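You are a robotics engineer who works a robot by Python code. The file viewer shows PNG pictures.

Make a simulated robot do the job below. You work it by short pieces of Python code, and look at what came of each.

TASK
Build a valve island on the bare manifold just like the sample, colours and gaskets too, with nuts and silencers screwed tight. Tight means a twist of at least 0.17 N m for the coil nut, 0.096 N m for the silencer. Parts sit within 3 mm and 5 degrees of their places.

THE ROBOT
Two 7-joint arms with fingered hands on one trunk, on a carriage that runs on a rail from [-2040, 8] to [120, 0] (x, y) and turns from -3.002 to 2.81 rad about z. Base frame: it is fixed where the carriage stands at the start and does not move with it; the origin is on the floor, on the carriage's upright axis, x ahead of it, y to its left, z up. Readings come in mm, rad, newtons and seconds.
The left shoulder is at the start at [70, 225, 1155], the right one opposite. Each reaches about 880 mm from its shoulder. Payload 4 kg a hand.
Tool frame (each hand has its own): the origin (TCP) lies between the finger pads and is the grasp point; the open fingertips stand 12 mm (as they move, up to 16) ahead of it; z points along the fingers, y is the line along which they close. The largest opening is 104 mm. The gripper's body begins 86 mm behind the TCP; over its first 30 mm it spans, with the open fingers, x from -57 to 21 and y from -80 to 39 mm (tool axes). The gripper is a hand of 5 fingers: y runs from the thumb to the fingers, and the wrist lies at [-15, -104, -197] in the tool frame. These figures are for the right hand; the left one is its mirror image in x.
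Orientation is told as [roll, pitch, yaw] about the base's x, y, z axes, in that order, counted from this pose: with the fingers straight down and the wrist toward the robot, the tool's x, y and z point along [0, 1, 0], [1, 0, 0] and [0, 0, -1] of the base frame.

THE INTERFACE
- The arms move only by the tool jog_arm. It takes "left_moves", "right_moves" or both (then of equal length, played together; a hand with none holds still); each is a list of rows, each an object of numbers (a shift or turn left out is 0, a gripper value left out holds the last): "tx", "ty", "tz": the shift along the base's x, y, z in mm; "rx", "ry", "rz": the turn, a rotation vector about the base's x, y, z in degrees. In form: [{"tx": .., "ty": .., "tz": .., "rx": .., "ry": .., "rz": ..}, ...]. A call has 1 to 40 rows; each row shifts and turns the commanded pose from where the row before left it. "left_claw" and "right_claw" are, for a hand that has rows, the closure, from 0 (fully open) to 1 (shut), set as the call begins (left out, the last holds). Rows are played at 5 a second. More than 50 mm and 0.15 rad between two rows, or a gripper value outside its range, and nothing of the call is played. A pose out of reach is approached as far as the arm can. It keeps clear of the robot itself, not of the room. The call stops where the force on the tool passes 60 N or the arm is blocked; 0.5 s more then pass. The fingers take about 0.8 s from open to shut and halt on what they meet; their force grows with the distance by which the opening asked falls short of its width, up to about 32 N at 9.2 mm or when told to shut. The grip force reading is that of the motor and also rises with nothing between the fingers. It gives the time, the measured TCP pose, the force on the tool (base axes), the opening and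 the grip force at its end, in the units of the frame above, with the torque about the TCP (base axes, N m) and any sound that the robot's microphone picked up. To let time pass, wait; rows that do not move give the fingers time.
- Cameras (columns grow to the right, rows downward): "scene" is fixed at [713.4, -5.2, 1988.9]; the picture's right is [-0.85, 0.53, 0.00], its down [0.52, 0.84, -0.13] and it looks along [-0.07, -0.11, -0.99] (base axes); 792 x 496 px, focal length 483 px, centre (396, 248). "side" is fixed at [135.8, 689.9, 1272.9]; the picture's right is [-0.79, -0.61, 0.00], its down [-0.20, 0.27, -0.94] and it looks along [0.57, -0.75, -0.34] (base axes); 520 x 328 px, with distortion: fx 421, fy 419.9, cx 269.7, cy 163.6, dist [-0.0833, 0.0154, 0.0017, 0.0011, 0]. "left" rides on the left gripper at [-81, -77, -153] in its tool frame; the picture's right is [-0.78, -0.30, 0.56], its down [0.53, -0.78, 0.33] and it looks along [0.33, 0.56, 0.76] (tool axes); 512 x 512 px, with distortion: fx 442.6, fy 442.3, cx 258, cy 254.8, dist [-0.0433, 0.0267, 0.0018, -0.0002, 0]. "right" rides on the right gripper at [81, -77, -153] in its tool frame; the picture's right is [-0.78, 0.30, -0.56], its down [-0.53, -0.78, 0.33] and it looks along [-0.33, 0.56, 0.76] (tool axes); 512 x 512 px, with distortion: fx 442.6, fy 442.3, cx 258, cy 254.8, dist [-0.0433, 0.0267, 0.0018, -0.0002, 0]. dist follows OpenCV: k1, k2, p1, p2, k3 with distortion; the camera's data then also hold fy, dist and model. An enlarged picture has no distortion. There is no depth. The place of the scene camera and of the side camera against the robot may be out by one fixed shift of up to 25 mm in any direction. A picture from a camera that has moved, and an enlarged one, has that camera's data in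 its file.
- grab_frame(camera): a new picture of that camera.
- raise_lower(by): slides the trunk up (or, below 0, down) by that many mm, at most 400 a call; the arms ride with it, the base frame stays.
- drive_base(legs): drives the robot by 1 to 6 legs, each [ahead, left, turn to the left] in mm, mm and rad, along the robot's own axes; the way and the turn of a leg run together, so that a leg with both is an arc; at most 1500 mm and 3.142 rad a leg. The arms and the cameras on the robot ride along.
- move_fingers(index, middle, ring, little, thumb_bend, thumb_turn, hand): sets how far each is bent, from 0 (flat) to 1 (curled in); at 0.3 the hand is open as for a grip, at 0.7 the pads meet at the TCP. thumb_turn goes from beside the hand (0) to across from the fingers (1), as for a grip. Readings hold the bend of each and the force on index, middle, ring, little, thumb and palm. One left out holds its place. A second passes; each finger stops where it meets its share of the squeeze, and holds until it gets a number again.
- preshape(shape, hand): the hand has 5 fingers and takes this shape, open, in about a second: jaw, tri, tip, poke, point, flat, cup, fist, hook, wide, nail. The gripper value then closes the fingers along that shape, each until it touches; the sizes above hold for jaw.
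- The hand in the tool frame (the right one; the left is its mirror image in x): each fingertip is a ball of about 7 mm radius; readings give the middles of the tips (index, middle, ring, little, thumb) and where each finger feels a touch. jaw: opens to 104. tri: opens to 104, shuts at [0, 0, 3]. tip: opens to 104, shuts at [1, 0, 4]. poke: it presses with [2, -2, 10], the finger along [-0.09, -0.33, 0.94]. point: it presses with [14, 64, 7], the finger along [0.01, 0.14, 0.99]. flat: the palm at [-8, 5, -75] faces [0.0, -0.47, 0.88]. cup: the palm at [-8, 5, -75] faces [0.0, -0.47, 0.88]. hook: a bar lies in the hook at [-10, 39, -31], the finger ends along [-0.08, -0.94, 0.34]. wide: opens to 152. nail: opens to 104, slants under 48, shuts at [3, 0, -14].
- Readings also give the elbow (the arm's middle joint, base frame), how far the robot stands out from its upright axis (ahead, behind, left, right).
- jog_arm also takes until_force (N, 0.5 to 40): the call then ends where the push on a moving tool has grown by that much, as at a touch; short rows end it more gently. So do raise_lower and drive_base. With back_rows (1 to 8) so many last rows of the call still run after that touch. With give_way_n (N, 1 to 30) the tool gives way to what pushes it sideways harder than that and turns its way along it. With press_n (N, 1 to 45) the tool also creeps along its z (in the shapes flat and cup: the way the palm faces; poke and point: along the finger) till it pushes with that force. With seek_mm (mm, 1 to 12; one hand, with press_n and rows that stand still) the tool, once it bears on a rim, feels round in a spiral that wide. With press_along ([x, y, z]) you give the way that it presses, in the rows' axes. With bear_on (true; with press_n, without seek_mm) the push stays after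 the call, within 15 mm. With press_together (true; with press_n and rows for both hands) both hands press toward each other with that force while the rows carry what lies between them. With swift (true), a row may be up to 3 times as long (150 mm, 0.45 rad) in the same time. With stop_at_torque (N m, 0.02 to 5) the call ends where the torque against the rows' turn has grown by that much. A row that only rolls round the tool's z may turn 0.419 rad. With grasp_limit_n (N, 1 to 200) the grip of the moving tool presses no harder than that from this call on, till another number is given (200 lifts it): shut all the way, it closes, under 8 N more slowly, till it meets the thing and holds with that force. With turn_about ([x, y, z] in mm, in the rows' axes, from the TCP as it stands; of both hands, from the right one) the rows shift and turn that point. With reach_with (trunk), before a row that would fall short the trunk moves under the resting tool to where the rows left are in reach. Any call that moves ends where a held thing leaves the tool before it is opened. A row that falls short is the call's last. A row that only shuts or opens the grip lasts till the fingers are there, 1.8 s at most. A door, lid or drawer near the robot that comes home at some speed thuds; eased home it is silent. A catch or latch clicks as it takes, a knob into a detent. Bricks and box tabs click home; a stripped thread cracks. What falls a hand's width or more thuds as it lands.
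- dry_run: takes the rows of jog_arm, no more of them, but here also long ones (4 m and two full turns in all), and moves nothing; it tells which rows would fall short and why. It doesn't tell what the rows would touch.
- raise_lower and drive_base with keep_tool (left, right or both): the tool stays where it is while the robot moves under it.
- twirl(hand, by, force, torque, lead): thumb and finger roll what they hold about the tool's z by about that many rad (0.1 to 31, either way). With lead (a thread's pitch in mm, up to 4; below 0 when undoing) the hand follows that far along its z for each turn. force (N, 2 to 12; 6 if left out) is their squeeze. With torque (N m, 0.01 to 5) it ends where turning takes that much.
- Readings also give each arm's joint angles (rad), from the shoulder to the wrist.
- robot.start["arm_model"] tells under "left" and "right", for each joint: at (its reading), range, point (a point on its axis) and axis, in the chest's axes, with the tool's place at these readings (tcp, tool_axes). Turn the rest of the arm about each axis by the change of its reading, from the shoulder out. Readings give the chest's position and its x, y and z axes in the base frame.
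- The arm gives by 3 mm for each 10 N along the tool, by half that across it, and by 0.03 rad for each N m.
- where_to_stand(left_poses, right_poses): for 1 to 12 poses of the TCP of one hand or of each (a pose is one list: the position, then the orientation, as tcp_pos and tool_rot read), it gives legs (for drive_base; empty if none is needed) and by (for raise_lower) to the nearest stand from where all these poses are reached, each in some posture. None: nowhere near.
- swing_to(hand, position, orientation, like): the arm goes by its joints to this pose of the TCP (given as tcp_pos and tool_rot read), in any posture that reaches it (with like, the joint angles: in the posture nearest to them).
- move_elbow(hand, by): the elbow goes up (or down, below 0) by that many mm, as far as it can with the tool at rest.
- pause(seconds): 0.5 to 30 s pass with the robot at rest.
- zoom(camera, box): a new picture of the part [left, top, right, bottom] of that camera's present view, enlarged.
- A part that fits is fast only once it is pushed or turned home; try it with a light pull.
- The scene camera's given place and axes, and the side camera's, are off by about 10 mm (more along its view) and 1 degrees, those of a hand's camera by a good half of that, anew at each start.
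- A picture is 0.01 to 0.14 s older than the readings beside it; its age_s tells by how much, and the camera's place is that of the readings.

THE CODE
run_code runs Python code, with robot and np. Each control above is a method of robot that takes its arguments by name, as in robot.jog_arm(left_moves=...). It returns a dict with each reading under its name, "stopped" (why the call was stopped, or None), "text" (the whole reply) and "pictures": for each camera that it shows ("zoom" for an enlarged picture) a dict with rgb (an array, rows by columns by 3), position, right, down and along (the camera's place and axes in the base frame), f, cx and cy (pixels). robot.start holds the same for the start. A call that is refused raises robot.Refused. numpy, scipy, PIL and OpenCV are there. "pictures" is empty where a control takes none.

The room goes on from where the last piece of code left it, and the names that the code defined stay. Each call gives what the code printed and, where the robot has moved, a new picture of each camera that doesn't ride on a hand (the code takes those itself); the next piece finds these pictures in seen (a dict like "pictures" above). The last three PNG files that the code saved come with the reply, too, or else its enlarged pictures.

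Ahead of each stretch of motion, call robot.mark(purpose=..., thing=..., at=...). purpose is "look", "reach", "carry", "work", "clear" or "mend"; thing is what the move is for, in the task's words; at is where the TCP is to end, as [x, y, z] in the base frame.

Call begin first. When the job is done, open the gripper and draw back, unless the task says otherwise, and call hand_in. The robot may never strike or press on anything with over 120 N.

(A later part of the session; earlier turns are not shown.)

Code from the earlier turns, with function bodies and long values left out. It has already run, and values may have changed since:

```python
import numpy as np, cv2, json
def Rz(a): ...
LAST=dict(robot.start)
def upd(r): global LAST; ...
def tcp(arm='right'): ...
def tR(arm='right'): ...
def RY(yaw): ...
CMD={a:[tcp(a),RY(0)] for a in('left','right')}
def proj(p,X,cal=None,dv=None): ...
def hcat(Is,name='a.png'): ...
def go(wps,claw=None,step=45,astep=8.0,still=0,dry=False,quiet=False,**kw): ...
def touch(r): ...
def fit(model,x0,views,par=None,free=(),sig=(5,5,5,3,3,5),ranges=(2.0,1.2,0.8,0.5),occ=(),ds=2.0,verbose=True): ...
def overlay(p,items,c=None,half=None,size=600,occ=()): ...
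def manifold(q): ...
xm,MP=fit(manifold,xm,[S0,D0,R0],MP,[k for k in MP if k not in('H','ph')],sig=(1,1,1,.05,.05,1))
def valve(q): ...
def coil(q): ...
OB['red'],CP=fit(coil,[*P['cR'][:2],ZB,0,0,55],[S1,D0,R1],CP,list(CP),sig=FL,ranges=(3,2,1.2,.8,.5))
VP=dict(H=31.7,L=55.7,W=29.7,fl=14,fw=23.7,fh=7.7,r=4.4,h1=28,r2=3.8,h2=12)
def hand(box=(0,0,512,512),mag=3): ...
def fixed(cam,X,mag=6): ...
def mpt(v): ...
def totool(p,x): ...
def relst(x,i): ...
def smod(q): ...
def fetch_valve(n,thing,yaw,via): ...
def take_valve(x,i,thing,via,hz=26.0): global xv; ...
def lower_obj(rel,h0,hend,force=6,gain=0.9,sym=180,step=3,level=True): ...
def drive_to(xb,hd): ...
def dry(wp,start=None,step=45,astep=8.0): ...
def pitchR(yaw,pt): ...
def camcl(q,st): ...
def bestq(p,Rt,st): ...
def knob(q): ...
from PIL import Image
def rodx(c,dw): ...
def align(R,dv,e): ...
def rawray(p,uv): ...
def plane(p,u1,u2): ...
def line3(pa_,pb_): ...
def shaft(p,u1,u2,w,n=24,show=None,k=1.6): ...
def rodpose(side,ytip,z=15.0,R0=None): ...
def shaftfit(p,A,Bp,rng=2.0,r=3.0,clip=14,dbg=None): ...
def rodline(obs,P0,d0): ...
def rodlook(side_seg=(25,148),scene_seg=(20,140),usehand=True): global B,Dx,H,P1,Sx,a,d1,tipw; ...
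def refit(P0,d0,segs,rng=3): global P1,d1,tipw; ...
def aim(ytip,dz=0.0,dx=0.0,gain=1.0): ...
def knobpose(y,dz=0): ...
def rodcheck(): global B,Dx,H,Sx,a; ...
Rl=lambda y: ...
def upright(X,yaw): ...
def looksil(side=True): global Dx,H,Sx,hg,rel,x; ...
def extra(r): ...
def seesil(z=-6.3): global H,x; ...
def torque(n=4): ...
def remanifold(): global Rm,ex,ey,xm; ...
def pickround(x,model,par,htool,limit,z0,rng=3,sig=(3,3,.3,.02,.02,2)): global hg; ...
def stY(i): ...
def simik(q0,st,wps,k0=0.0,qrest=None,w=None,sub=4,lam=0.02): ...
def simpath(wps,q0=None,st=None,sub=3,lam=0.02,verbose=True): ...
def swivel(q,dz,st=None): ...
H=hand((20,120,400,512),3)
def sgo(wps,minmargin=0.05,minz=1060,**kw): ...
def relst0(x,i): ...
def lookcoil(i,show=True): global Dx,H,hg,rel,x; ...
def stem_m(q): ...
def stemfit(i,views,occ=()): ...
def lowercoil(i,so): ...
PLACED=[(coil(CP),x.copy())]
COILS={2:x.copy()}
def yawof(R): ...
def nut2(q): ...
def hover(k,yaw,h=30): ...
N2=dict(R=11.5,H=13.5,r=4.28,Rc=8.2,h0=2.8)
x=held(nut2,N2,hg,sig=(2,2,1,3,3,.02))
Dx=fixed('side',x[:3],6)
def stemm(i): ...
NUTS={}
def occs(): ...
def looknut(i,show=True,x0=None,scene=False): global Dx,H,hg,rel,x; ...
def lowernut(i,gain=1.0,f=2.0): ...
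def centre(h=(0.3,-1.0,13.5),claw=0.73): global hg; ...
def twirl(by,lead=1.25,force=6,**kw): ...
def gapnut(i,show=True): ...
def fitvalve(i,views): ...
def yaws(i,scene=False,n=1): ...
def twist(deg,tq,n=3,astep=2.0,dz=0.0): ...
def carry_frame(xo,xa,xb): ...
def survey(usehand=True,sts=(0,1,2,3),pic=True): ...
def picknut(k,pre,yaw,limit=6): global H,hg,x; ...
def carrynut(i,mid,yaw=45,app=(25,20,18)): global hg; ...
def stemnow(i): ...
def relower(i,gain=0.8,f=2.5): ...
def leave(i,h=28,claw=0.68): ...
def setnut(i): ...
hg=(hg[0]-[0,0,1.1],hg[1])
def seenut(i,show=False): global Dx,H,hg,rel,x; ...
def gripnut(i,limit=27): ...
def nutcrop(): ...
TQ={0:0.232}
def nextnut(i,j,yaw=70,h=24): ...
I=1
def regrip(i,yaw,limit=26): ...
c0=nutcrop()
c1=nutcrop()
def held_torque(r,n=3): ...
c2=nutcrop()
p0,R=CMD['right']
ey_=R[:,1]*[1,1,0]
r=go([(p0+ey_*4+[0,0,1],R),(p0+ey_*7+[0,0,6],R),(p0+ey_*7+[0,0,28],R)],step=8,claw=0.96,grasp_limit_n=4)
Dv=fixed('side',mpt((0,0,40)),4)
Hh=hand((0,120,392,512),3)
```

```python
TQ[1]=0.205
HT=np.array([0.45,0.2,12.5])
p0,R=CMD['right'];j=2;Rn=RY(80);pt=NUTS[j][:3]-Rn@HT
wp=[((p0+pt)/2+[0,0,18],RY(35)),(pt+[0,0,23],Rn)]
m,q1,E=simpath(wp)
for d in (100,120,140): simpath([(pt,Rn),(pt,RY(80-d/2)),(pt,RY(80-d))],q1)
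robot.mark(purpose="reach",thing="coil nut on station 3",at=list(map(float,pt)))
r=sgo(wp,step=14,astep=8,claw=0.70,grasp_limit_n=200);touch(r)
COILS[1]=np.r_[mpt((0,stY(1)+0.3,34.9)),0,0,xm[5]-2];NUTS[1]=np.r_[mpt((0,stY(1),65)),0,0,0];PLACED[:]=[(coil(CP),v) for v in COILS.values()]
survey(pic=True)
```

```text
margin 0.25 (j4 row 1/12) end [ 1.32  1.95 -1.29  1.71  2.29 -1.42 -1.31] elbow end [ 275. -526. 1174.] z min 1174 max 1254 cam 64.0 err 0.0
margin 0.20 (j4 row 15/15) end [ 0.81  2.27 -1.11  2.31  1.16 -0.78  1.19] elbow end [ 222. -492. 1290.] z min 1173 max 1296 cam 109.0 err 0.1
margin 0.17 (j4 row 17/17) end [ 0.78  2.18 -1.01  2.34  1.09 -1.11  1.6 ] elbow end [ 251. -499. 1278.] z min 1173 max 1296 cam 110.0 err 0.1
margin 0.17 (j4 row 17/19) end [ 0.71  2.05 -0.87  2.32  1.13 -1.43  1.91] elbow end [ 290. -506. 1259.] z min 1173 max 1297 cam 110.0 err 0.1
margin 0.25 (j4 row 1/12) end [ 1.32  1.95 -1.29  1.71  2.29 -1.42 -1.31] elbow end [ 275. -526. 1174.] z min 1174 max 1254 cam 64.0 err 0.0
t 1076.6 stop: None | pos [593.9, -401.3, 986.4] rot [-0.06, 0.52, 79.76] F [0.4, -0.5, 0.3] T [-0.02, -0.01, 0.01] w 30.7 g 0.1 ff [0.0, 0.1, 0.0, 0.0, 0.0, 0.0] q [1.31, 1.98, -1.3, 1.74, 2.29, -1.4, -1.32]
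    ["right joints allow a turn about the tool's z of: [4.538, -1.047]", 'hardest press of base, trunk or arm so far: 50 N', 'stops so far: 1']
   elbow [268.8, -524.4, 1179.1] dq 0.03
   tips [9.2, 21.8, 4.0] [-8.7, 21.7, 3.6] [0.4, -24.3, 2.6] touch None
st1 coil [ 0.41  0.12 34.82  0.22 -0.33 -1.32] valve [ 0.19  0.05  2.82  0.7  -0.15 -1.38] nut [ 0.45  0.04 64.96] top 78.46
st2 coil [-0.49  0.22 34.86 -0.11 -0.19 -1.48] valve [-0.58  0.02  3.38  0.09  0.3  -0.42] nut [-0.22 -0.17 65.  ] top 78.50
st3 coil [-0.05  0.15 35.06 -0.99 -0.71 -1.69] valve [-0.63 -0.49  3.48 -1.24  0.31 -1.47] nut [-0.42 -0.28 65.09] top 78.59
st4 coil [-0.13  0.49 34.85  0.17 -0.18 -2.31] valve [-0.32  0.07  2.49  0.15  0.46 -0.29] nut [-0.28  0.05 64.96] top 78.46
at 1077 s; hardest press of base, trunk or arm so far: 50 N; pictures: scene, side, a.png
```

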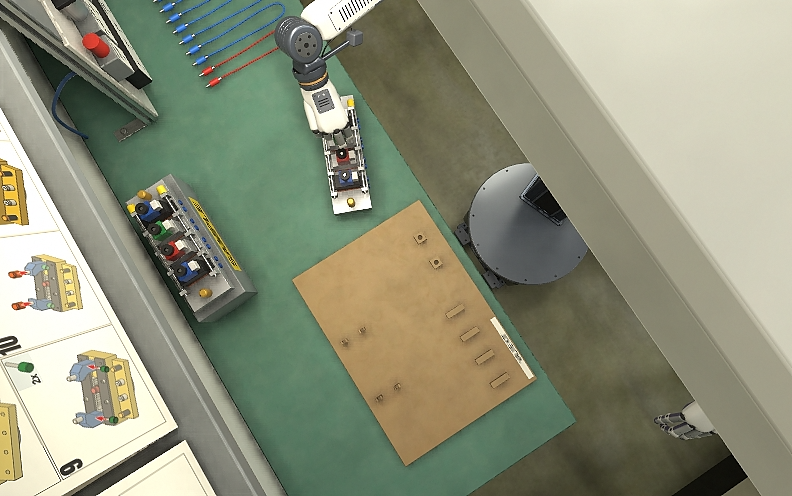

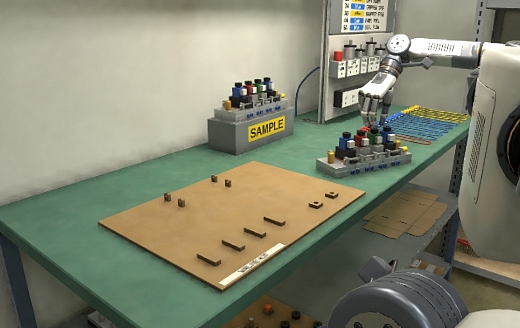

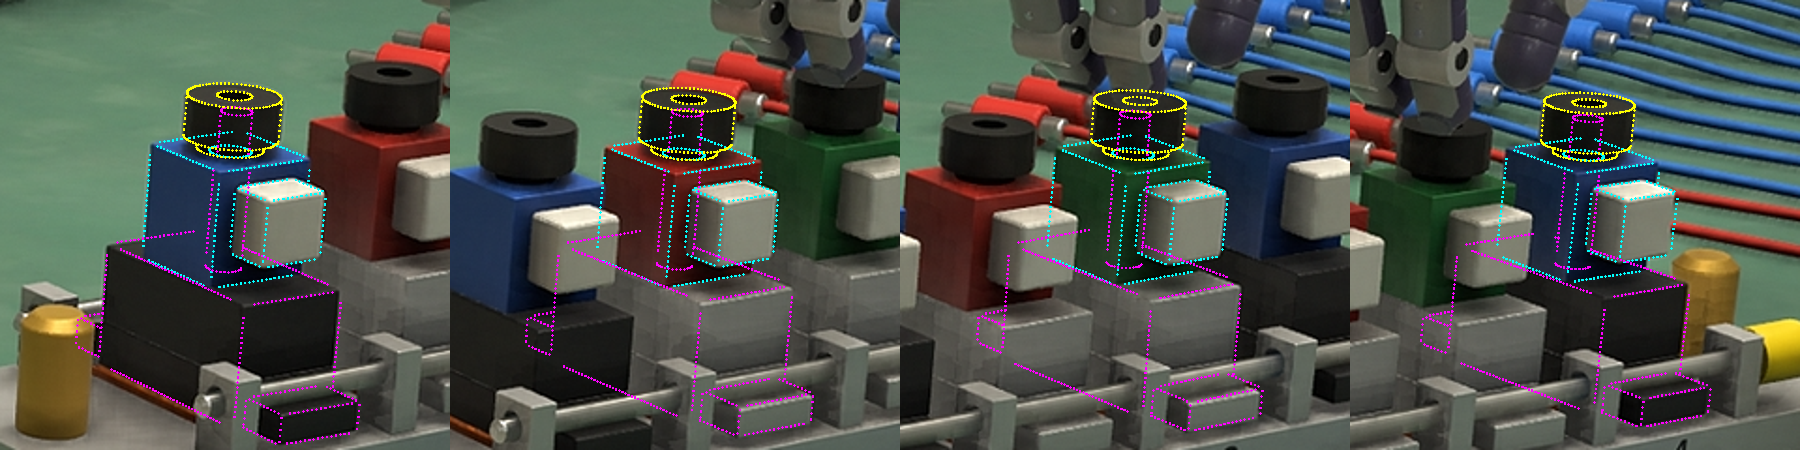

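```python
I=2
r=gripnut(2,limit=27)
```

```text
nut rel [-0.44 -0.33 65.17] in tool [-4.53 -0.09 31.39] shift [-0.25  0.54  0.26]
t 1078.5 stop: stopped in row 5 (right hand): the force on the tool changed by as much as was asked; the commanded pose now lies on the row's line, as far along as the tool got | pos [596.7, -403.9, 970.6] rot [0.06, 0.57, 79.53] F [-0.9, -0.8, 0.8] T [0.04, -0.03, -0.01] w 30.8 g 0.1 ff [0.1, 1.5, 0.0, 0.0, 0.0, 0.1] q [1.3, 1.96, -1.34, 1.73, 2.29, -1.36, -1.35]
at 1078 s; hardest press of base, trunk or arm so far: 50 N; pictures: scene, side, 3321_zoom.png, 3322_zoom.png, 3323_zoom.png
```

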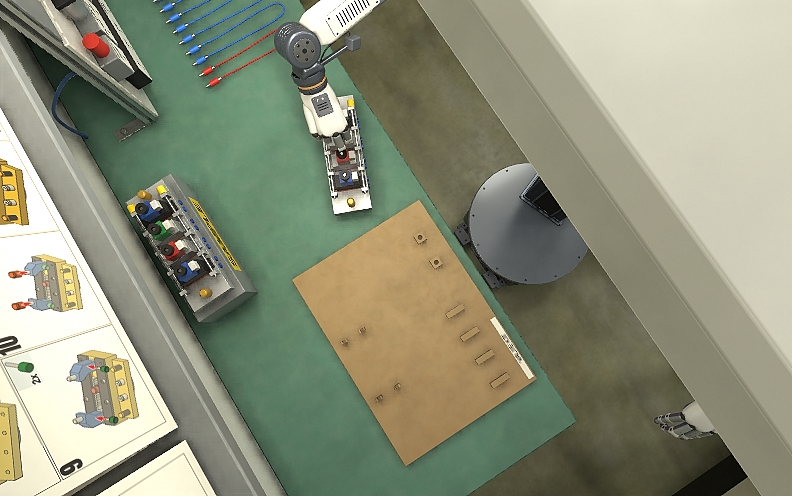

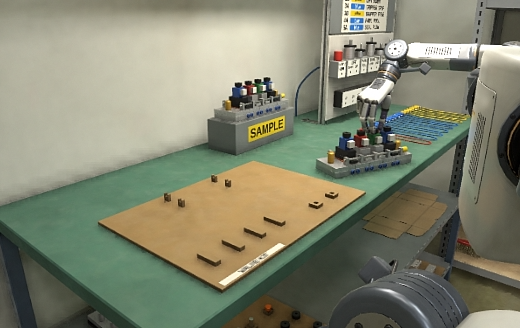

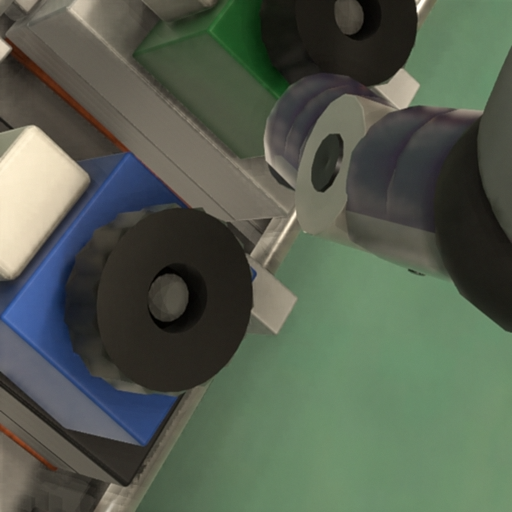

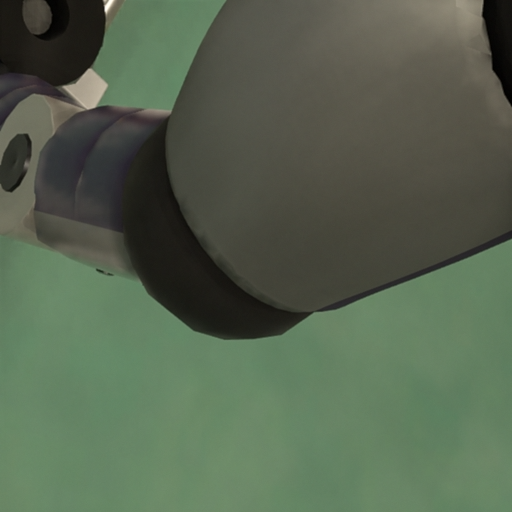

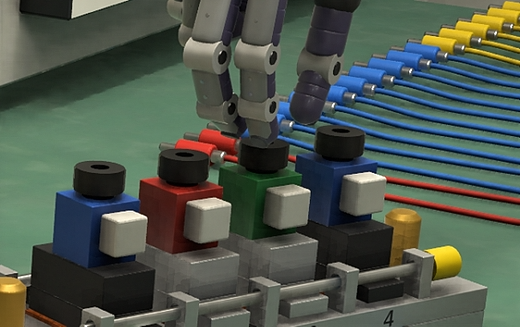

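```python
print(r['right_touch'],r['right_fingertips'])
seenut(2,show=True)
```

```text
Traceback (most recent call last):
  File "code256", line 1, in <module>
    print(r['right_touch'],r['right_fingertips'])
          ~^^^^^^^^^^^^^^^
TypeError: 'NoneType' object is not subscriptable
at 1078 s; hardest press of base, trunk or arm so far: 50 N; pictures: none, as the robot has not moved
```

```python
print(LAST.get('right_touch'),LAST['right_fingertips'])
seenut(2,show=True)
print('nut2 in tool',totool(H,NUTS[1])[0],'nut4 in tool',totool(H,NUTS[3])[0])
```

```text
[None, [-9.1, 37.9, 1.9], None, None, None] [[9.2, 21.8, 4.0], [-9.7, 22.8, 4.1], [-25.1, -6.9, -56.0], [-35.9, -8.1, -61.7], [0.4, -24.3, 2.6]]
nut rel [-0.54 -0.35 65.23] in tool [-0.99 -0.01 15.88] shift [0.32 0.11 0.73]
nut2 in tool [-12.29  48.89  15.76] nut4 in tool [  9.61 -48.46  16.51]
at 1078 s; hardest press of base, trunk or arm so far: 50 N; pictures: a.png
```

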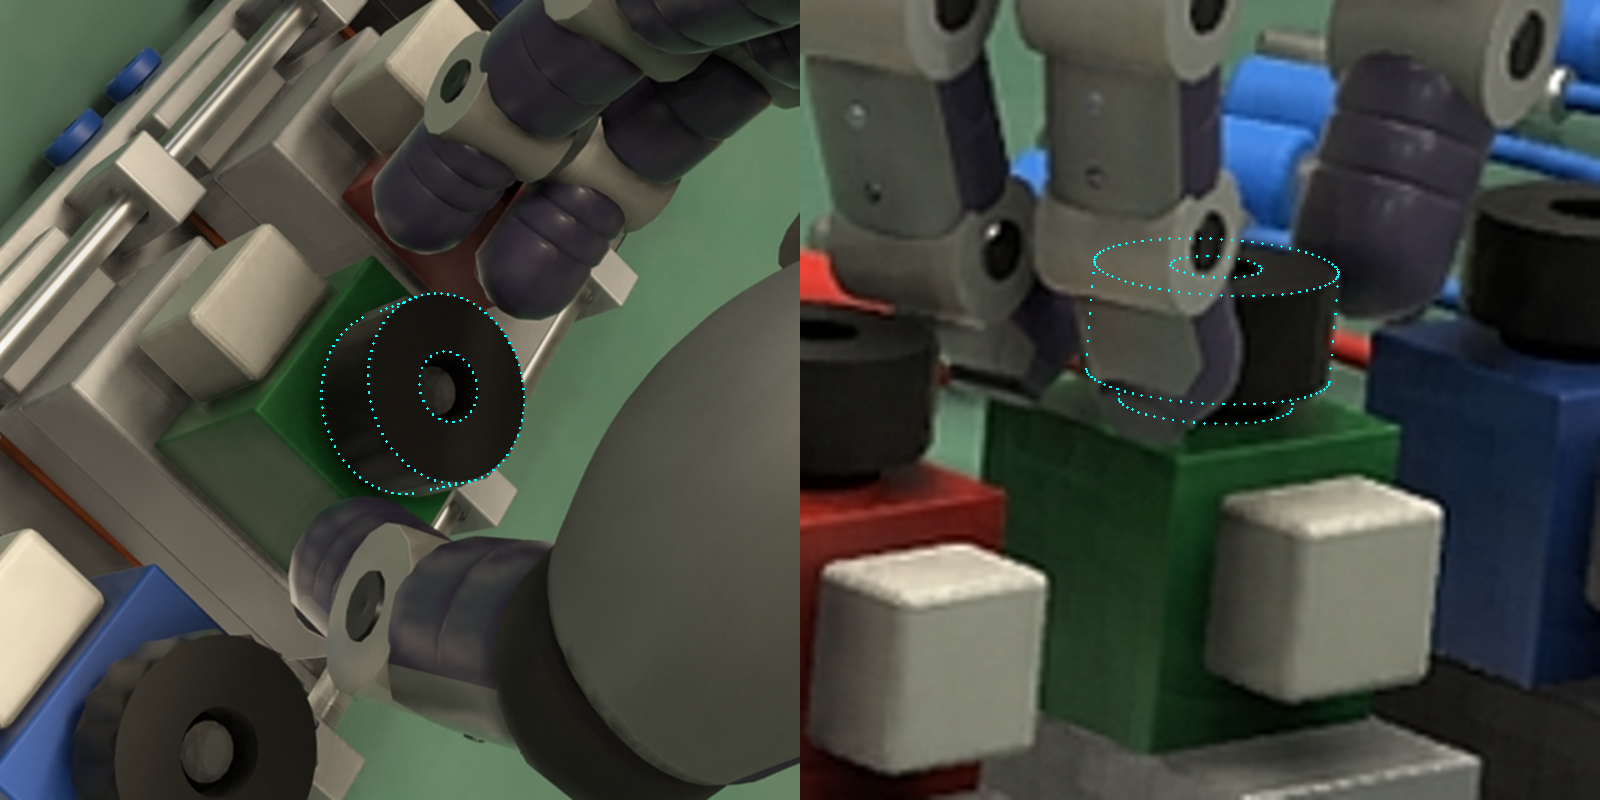

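```python
p0,R=CMD['right'];Rn=RY(74);c=p0+R@hg[0];pt=c-Rn@HT
r=go([(p0,R),(np.r_[pt[:2],p0[2]-0.5],Rn),(pt,Rn,2)],claw=0.75,until_force=4);touch(r)
seenut(2)
if not r['stopped']:
    p0,R=CMD['right'];d=R@(hg[0]-HT)
    if np.abs(d).max()>1.1: r=go([(p0+d*0.7,R)],quiet=True);seenut(2)
    r=go([],still=4,claw=1.0,grasp_limit_n=27);touch(r)
seenut(2,show=True)
```

```text
t 1080.0 stop: None | pos [598.7, -403.7, 966.0] rot [-0.29, 0.63, 73.68] F [0.4, -1.7, 1.4] T [0.0, -0.04, -0.03] w 24.4 g 0.1 ff [0.0, 1.5, 0.0, 0.0, 0.0, 0.0] q [1.29, 1.99, -1.35, 1.76, 2.28, -1.28, -1.27]
    ["right joints allow a turn about the tool's z of: [1.047, -1.222]", 'hardest press of base, trunk or arm so far: 50 N', 'stops so far: 1']
   tips [8.4, 20.2, 3.7] [-9.3, 18.6, 4.4] [-0.3, -20.8, 2.6] touch [None, [-8.3, 40.4, -4.3], None, None, None]
nut rel [-0.61 -0.29 65.28] in tool [ 1.16  0.24 11.62] shift [ 1.07  0.19 -1.11]
t 1081.7 stop: None | pos [598.7, -403.6, 965.5] rot [-0.29, 0.63, 73.68] F [0.0, 0.0, 0.3] T [0.06, 0.0, -0.04] w 16.1 g 27.1 ff [13.1, 12.0, 0.0, 0.1, 24.0, 0.0] q [1.29, 1.99, -1.35, 1.76, 2.28, -1.28, -1.27]
    ["right joints allow a turn about the tool's z of: [1.047, -1.222]", 'hardest press of base, trunk or arm so far: 50 N', 'stops so far: 1']
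   tips [9.3, 15.5, 3.7] [-9.1, 15.8, 2.1] [-0.5, -13.8, 2.0] touch [[6.4, 11.3, 4.0], [-6.4, 11.7, 2.8], None, None, [-0.1, -9.7, 1.6]]
nut rel [-0.53  1.32 65.46] in tool [ 0.72  1.79 10.94] shift [ 0.88  0.25 -1.16]
at 1082 s; hardest press of base, trunk or arm so far: 50 N; pictures: scene, side, a.png
```

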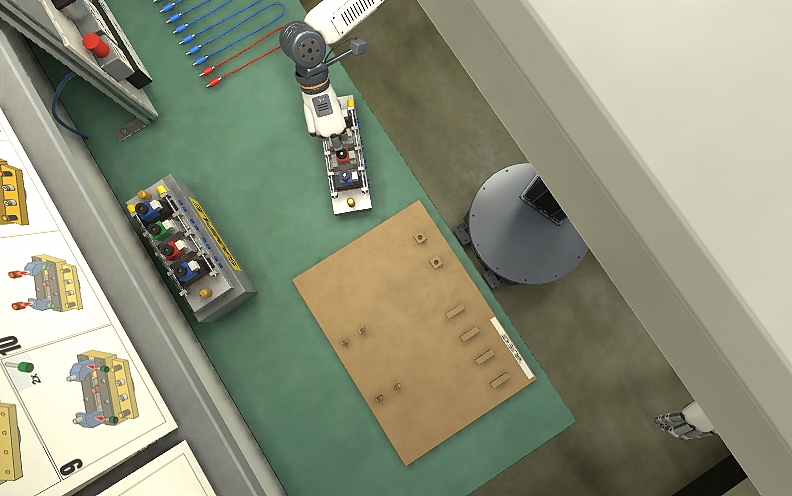

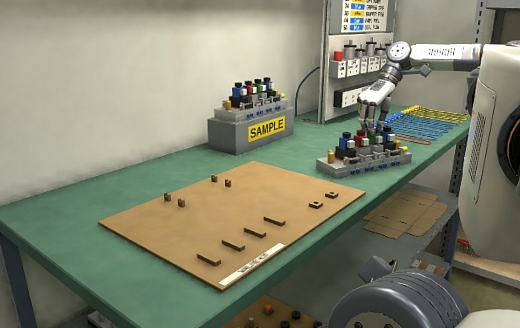

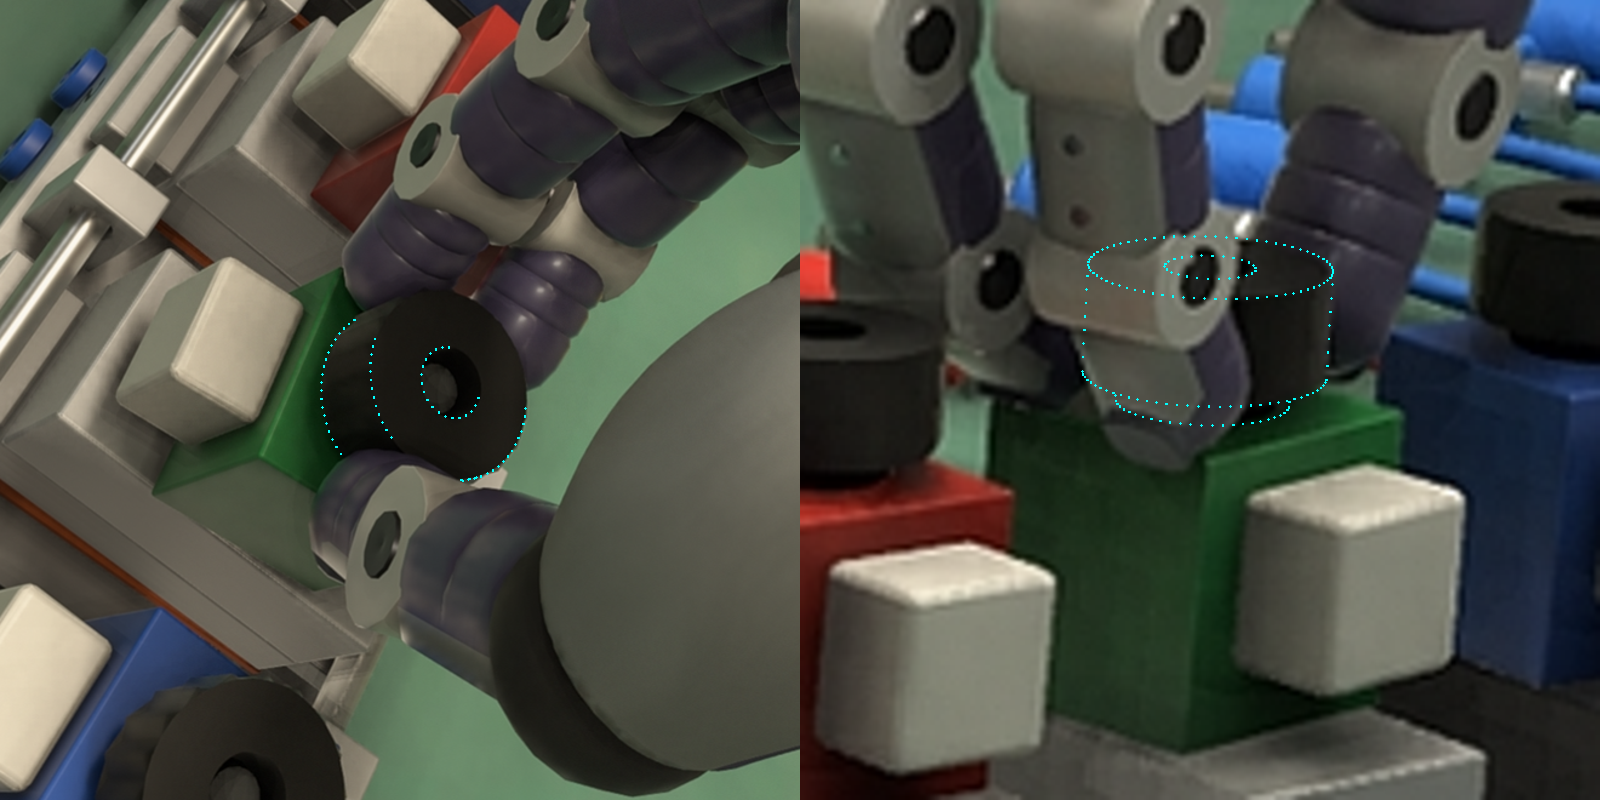

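```python
COILS[2][5]+=3
g=gapnut(2,show=False)
Hh,Dv,xc,xv_=yaws(2,n=1)
hcat([overlay(Hh,[(coil(CP),xc),(valve(VP),xv_)],c=proj(Hh,xc[:3]+[0,0,15])[0],half=380,size=900),overlay(Dv,[(coil(CP),xc),(valve(VP),xv_)],c=proj(Dv,xc[:3]+[0,0,15])[0],half=90,size=900)],'a.png')
```

```text
coil rel [ 0.62 -0.56 35.63 -2.13 -0.98  4.47] gap 0.27 nut top 78.96
coil [ 0.   -0.67 37.69 -0.3  -0.84  5.61] valve [-0.51 -0.18  2.84 -2.74  0.29 -0.91]
coil [ 0.81  0.17 35.55 -2.14 -0.92  5.78] valve [ 0.62  0.09  3.36  0.7   0.02 -0.37]
coil [ 0.56  0.19 35.32 -0.87 -0.31  5.83] valve [-0.55 -0.11  3.08 -1.45  0.24 -0.91]
  dv [ 0.93  0.3  -1.26] [0.02 0.04 0.01]
at 1082 s; hardest press of base, trunk or arm so far: 50 N; pictures: a.png
```

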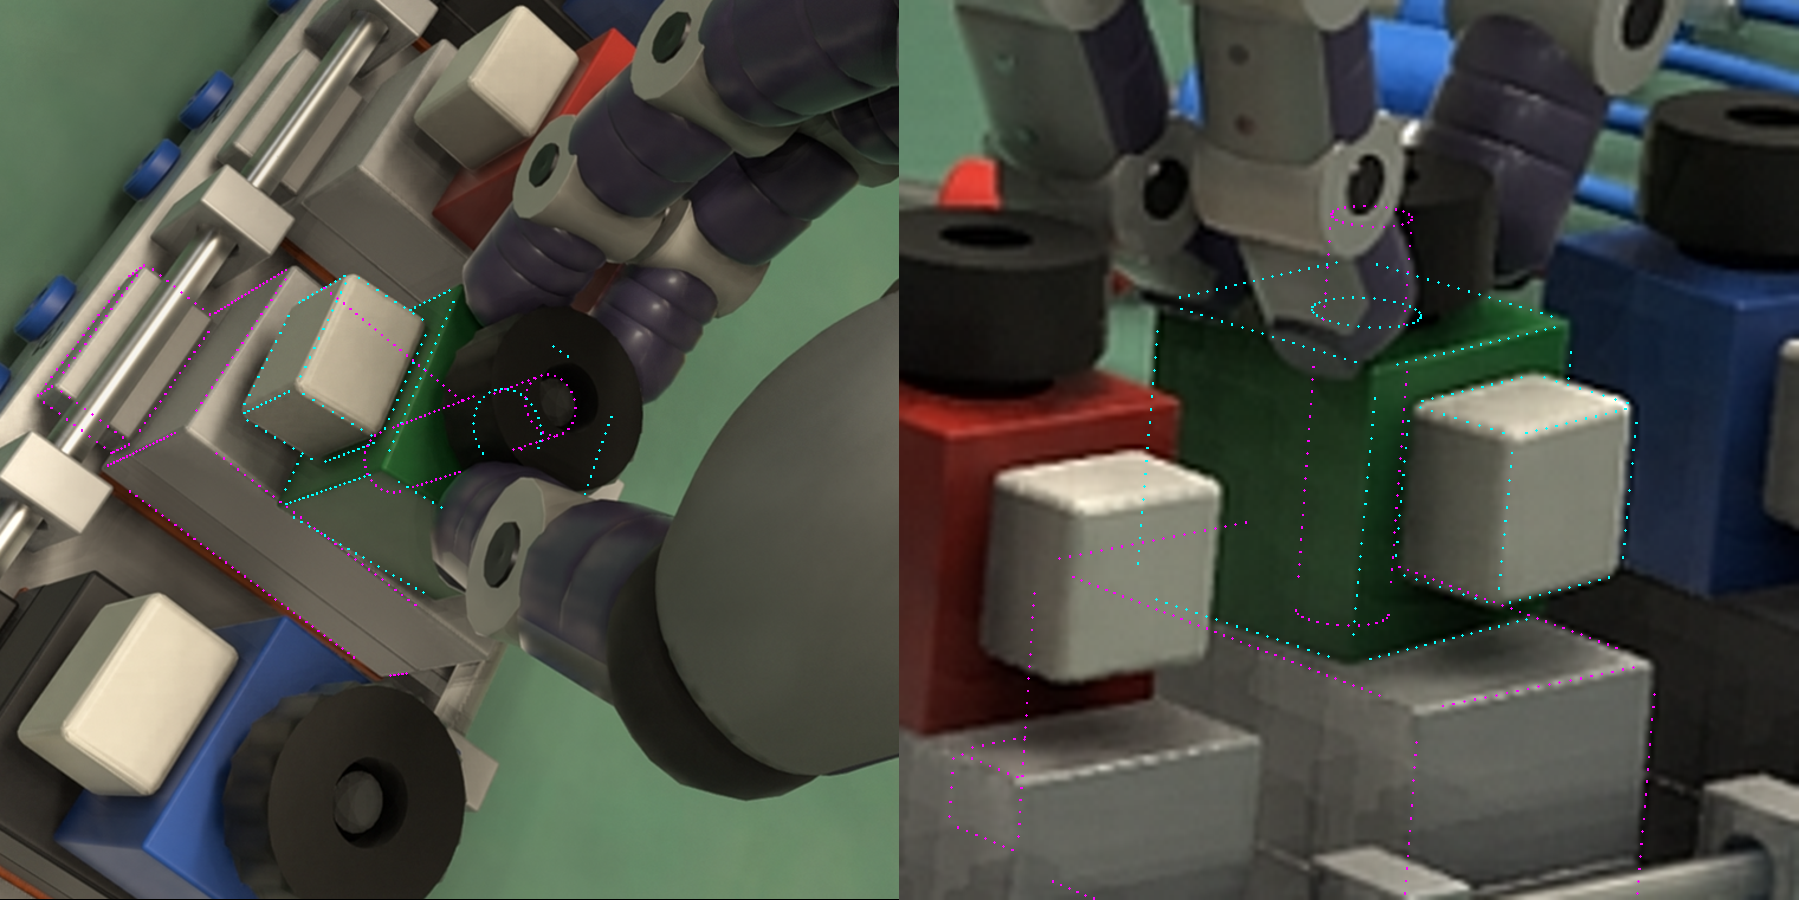

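```python
COILS[2]=xc.copy()
robot.mark(purpose="mend",thing="green coil on station 3",at=list(map(float,tcp())))
p0,R=CMD['right']
r=go([(p0,Rz(np.radians(-5.5))@R)],astep=2,stop_at_torque=0.12);touch(r)
seenut(2);COILS[2][5]-=4;g=gapnut(2,show=False)
Hh,Dv,xc,xv_=yaws(2,n=1)
hcat([overlay(Hh,[(coil(CP),xc)],c=proj(Hh,xc[:3]+[0,0,15])[0],half=380,size=800),overlay(Dv,[(coil(CP),xc)],c=proj(Dv,xc[:3]+[0,0,15])[0],half=90,size=800)],'a.png')
```

```text
t 1082.5 stop: None | pos [598.4, -403.8, 965.5] rot [-0.23, 0.63, 68.58] F [0.2, 0.0, 0.5] T [0.04, 0.02, 0.0] w 16.3 g 27.2 ff [13.2, 12.2, 0.0, 0.0, 24.3, 0.0] q [1.28, 2.02, -1.36, 1.79, 2.27, -1.22, -1.2]
    ["right joints allow a turn about the tool's z of: [1.047, -1.222]", 'hardest press of base, trunk or arm so far: 50 N', 'stops so far: 1']
   tips [9.3, 15.5, 3.7] [-9.1, 15.8, 2.1] [-0.8, -14.1, 2.3] touch [[6.8, 12.7, 4.2], [-7.4, 12.0, 3.0], None, None, [-0.6, -9.1, 2.3]]
nut rel [-0.51  1.49 65.5 ] in tool [ 0.74  1.99 10.65] shift [ 1.15  1.01 -0.62]
coil rel [ 0.77 -0.44 35.42 -1.51 -0.18  4.28] gap 0.53 nut top 79.00
coil [-0.01 -0.96 36.87 -1.38 -0.11  5.04] valve [ 0.77  3.74 -8.87 -1.48  2.9  -0.87]
coil [ 0.93 -0.   35.3  -1.62 -0.26  5.38] valve [ 0.54  0.16  3.72  0.08 -0.04 -0.63]
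coil [ 0.67 -0.33 35.36 -1.47 -0.22  4.75] valve [-0.46 -0.26  3.22 -1.26  0.2  -1.47]
  dv [ 1.15  1.02 -0.63] [-0.05  0.05  0.84]
at 1082 s; hardest press of base, trunk or arm so far: 50 N; pictures: scene, side, a.png
```

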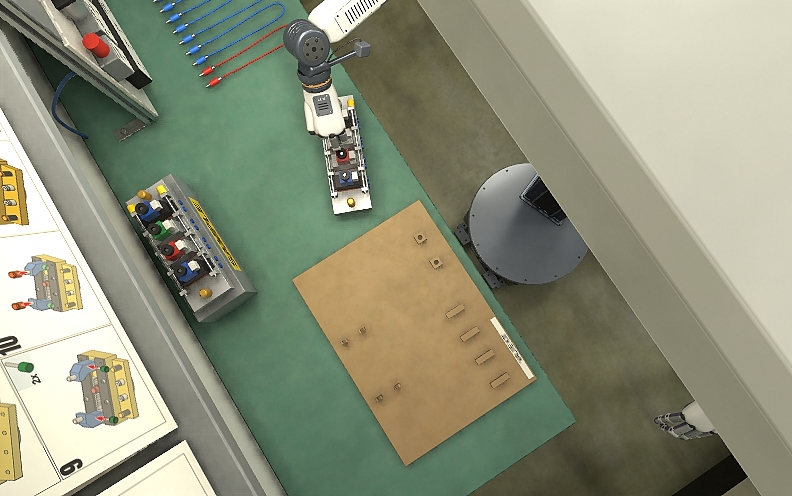

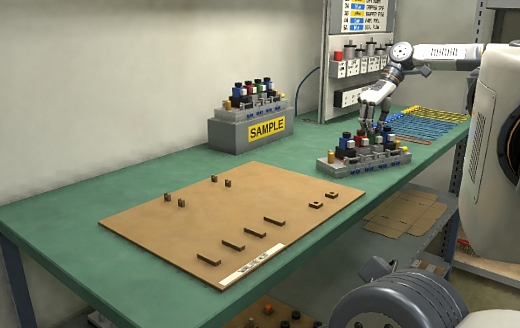

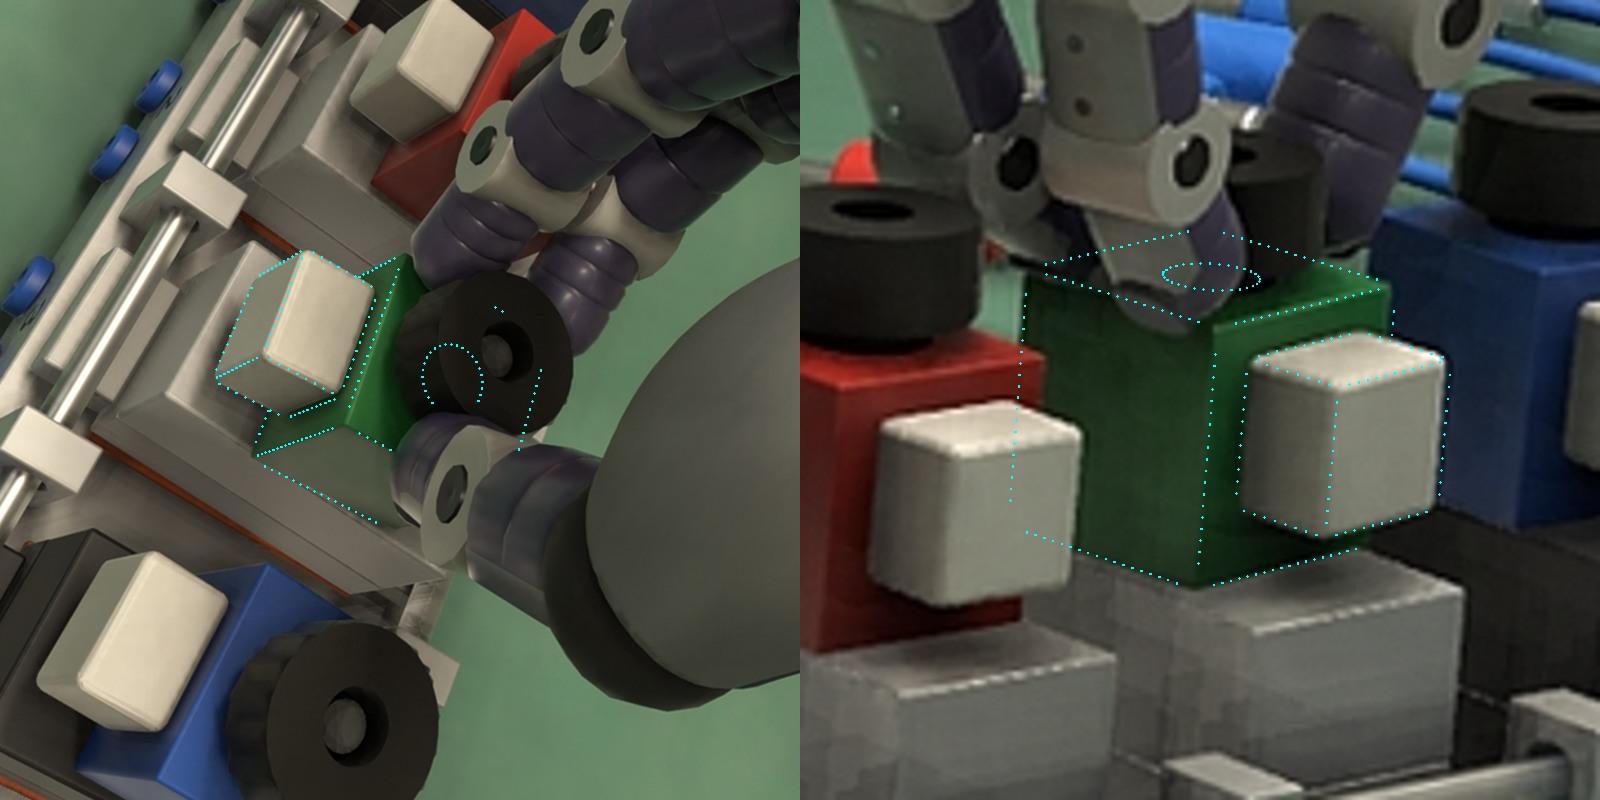

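```python
def coilyaw(i,guess=None,show=True):
    global H
    seenut(i)
    oc=[(nut2(N2),v) for v in NUTS.values()]+[(coil(CP),v) for kk,v in COILS.items() if kk!=i]
    Dv=fixed('side',mpt((0,stY(i),45)),6);best=[]
    for y0 in ((-6,-3,0,3,6) if guess is None else guess):
        x0=np.r_[mpt((0,stY(i),35.1)),0,0,xm[5]+y0]
        xc,_=fit(coil,x0,[H,Dv],CP,sig=(1,1,.5,1,1,4),occ=oc,verbose=False);best.append(xc)
    Y=np.array([b[5]-xm[5] for b in best]);k=np.argsort(Y)[len(Y)//2];COILS[i]=best[k];PLACED[:]=[(coil(CP),v) for v in COILS.values()]
    print('coil yaws',Y.round(1),'->',relst0(best[k],i))
    if show: hcat([overlay(H,[(coil(CP),best[k])],c=proj(H,best[k][:3]+[0,0,15])[0],half=380,size=800),overlay(Dv,[(coil(CP),best[k])],c=proj(Dv,best[k][:3]+[0,0,15])[0],half=90,size=800)],'a.png')
    return Y[k]
p0,R=CMD['right']
r=go([(p0,Rz(np.radians(-5))@R)],astep=2,stop_at_torque=0.12);touch(r)
cy=coilyaw(2,(-1,1,3,5,6))
```

```text
t 1083.9 stop: None | pos [598.2, -403.9, 965.3] rot [0.06, 0.57, 63.6] F [0.4, 0.7, -1.2] T [0.05, 0.01, 0.06] w 16.2 g 26.9 ff [13.7, 10.4, 0.0, 0.1, 23.7, 0.0] q [1.27, 2.05, -1.35, 1.82, 2.25, -1.16, -1.12]
    ["right joints allow a turn about the tool's z of: [1.047, -1.396]", 'hardest press of base, trunk or arm so far: 50 N', 'stops so far: 1']
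   tips [9.3, 15.5, 3.7] [-8.8, 14.7, 2.9] [-0.8, -14.1, 2.3] touch [[6.6, 12.6, 3.9], [-7.3, 12.2, 3.2], None, None, [0.2, -9.7, 1.2]]
nut rel [-0.47  1.09 65.64] in tool [ 0.92  1.79 10.88] shift [ 0.08  0.78 -0.08]
coil yaws [4.7 4.7 4.8 5.4 5.4] -> [ 0.65 -0.51 35.48 -1.74 -0.12  4.76]
at 1084 s; hardest press of base, trunk or arm so far: 50 N; pictures: scene, side, a.png
```

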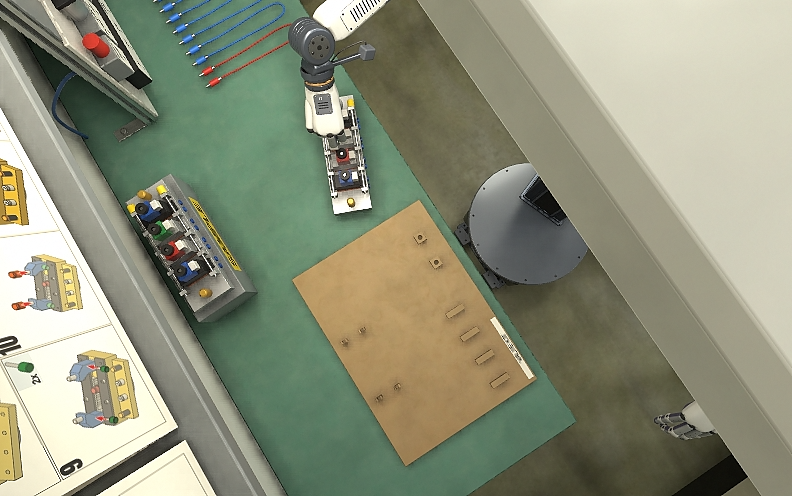

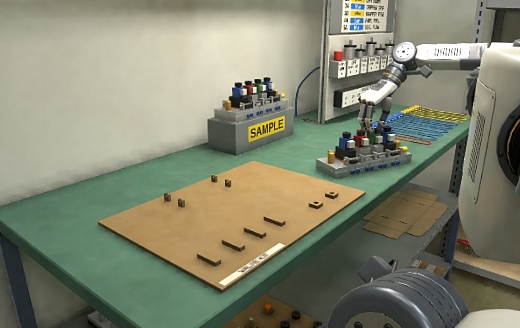

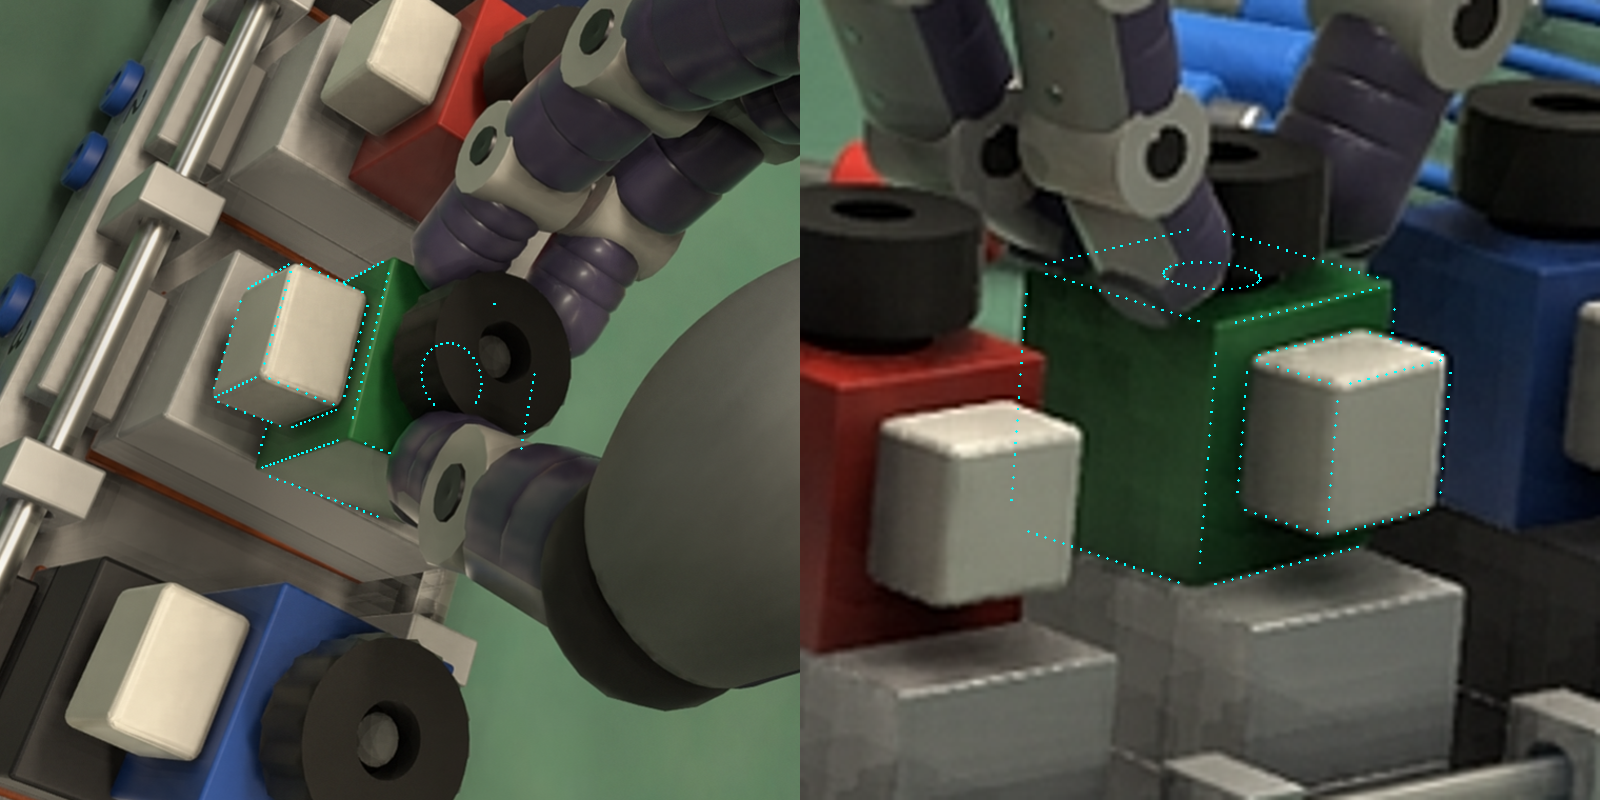

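```python
p0,R=CMD['right']
xc=COILS[2];Rn=RY(xc[5]);hcoil=np.array([0.45,6.2,23.5]);pt=mpt((0,stY(2),34.9))-Rn@hcoil
print(p0,pt)
r=go([],still=2,claw=0.76,grasp_limit_n=200,quiet=True)
wp=[(p0+[0,0,9],R),(p0+[0,0,12],RY(25)),(np.r_[pt[:2]*0.6+p0[:2]*0.4,p0[2]+12],Rn)]
r=sgo(wp,step=9,astep=8,until_force=4);touch(r)
cy=coilyaw(2,(0,3,6))
print(totool(H,COILS[2])[0])
```

```text
[ 598.06 -404.4   967.22] [ 592.36 -400.81  947.33]
margin 0.20 (j4 row 12/12) end [ 0.74  2.33 -1.06  2.31  1.24 -0.71  1.14] elbow end [ 216. -479. 1313.] z min 1186 max 1315 cam 109.0 err 0.1
t 1088.5 stop: None | pos [594.7, -403.1, 976.7] rot [-0.23, 0.8, -18.68] F [0.1, 0.1, -0.9] T [0.05, 0.0, -0.03] w 26.1 g 0.0 ff [0.0, 0.0, 0.0, 0.0, 0.0, 0.0] q [0.73, 2.33, -1.05, 2.31, 1.24, -0.72, 1.14]
    ["right joints allow a turn about the tool's z of: [2.094, -0.349]", 'hardest press of base, trunk or arm so far: 50 N', 'stops so far: 1']
   elbow [219.9, -477.9, 1313.1] dq 0.01
   tips [8.4, 17.9, 3.9] [-9.0, 18.7, 3.7] [-0.1, -20.1, 2.8] touch None
nut rel [ 0.01  0.32 65.34] in tool [ 0.91  4.2  23.12] shift [ 1.98 -0.99 -0.24]
coil yaws [4.7 4.7 4.7] -> [ 0.78 -0.54 35.21 -0.8  -0.5   4.69]
[ 0.14  5.34 53.24]
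at 1089 s; hardest press of base, trunk or arm so far: 50 N; pictures: scene, side, a.png
```

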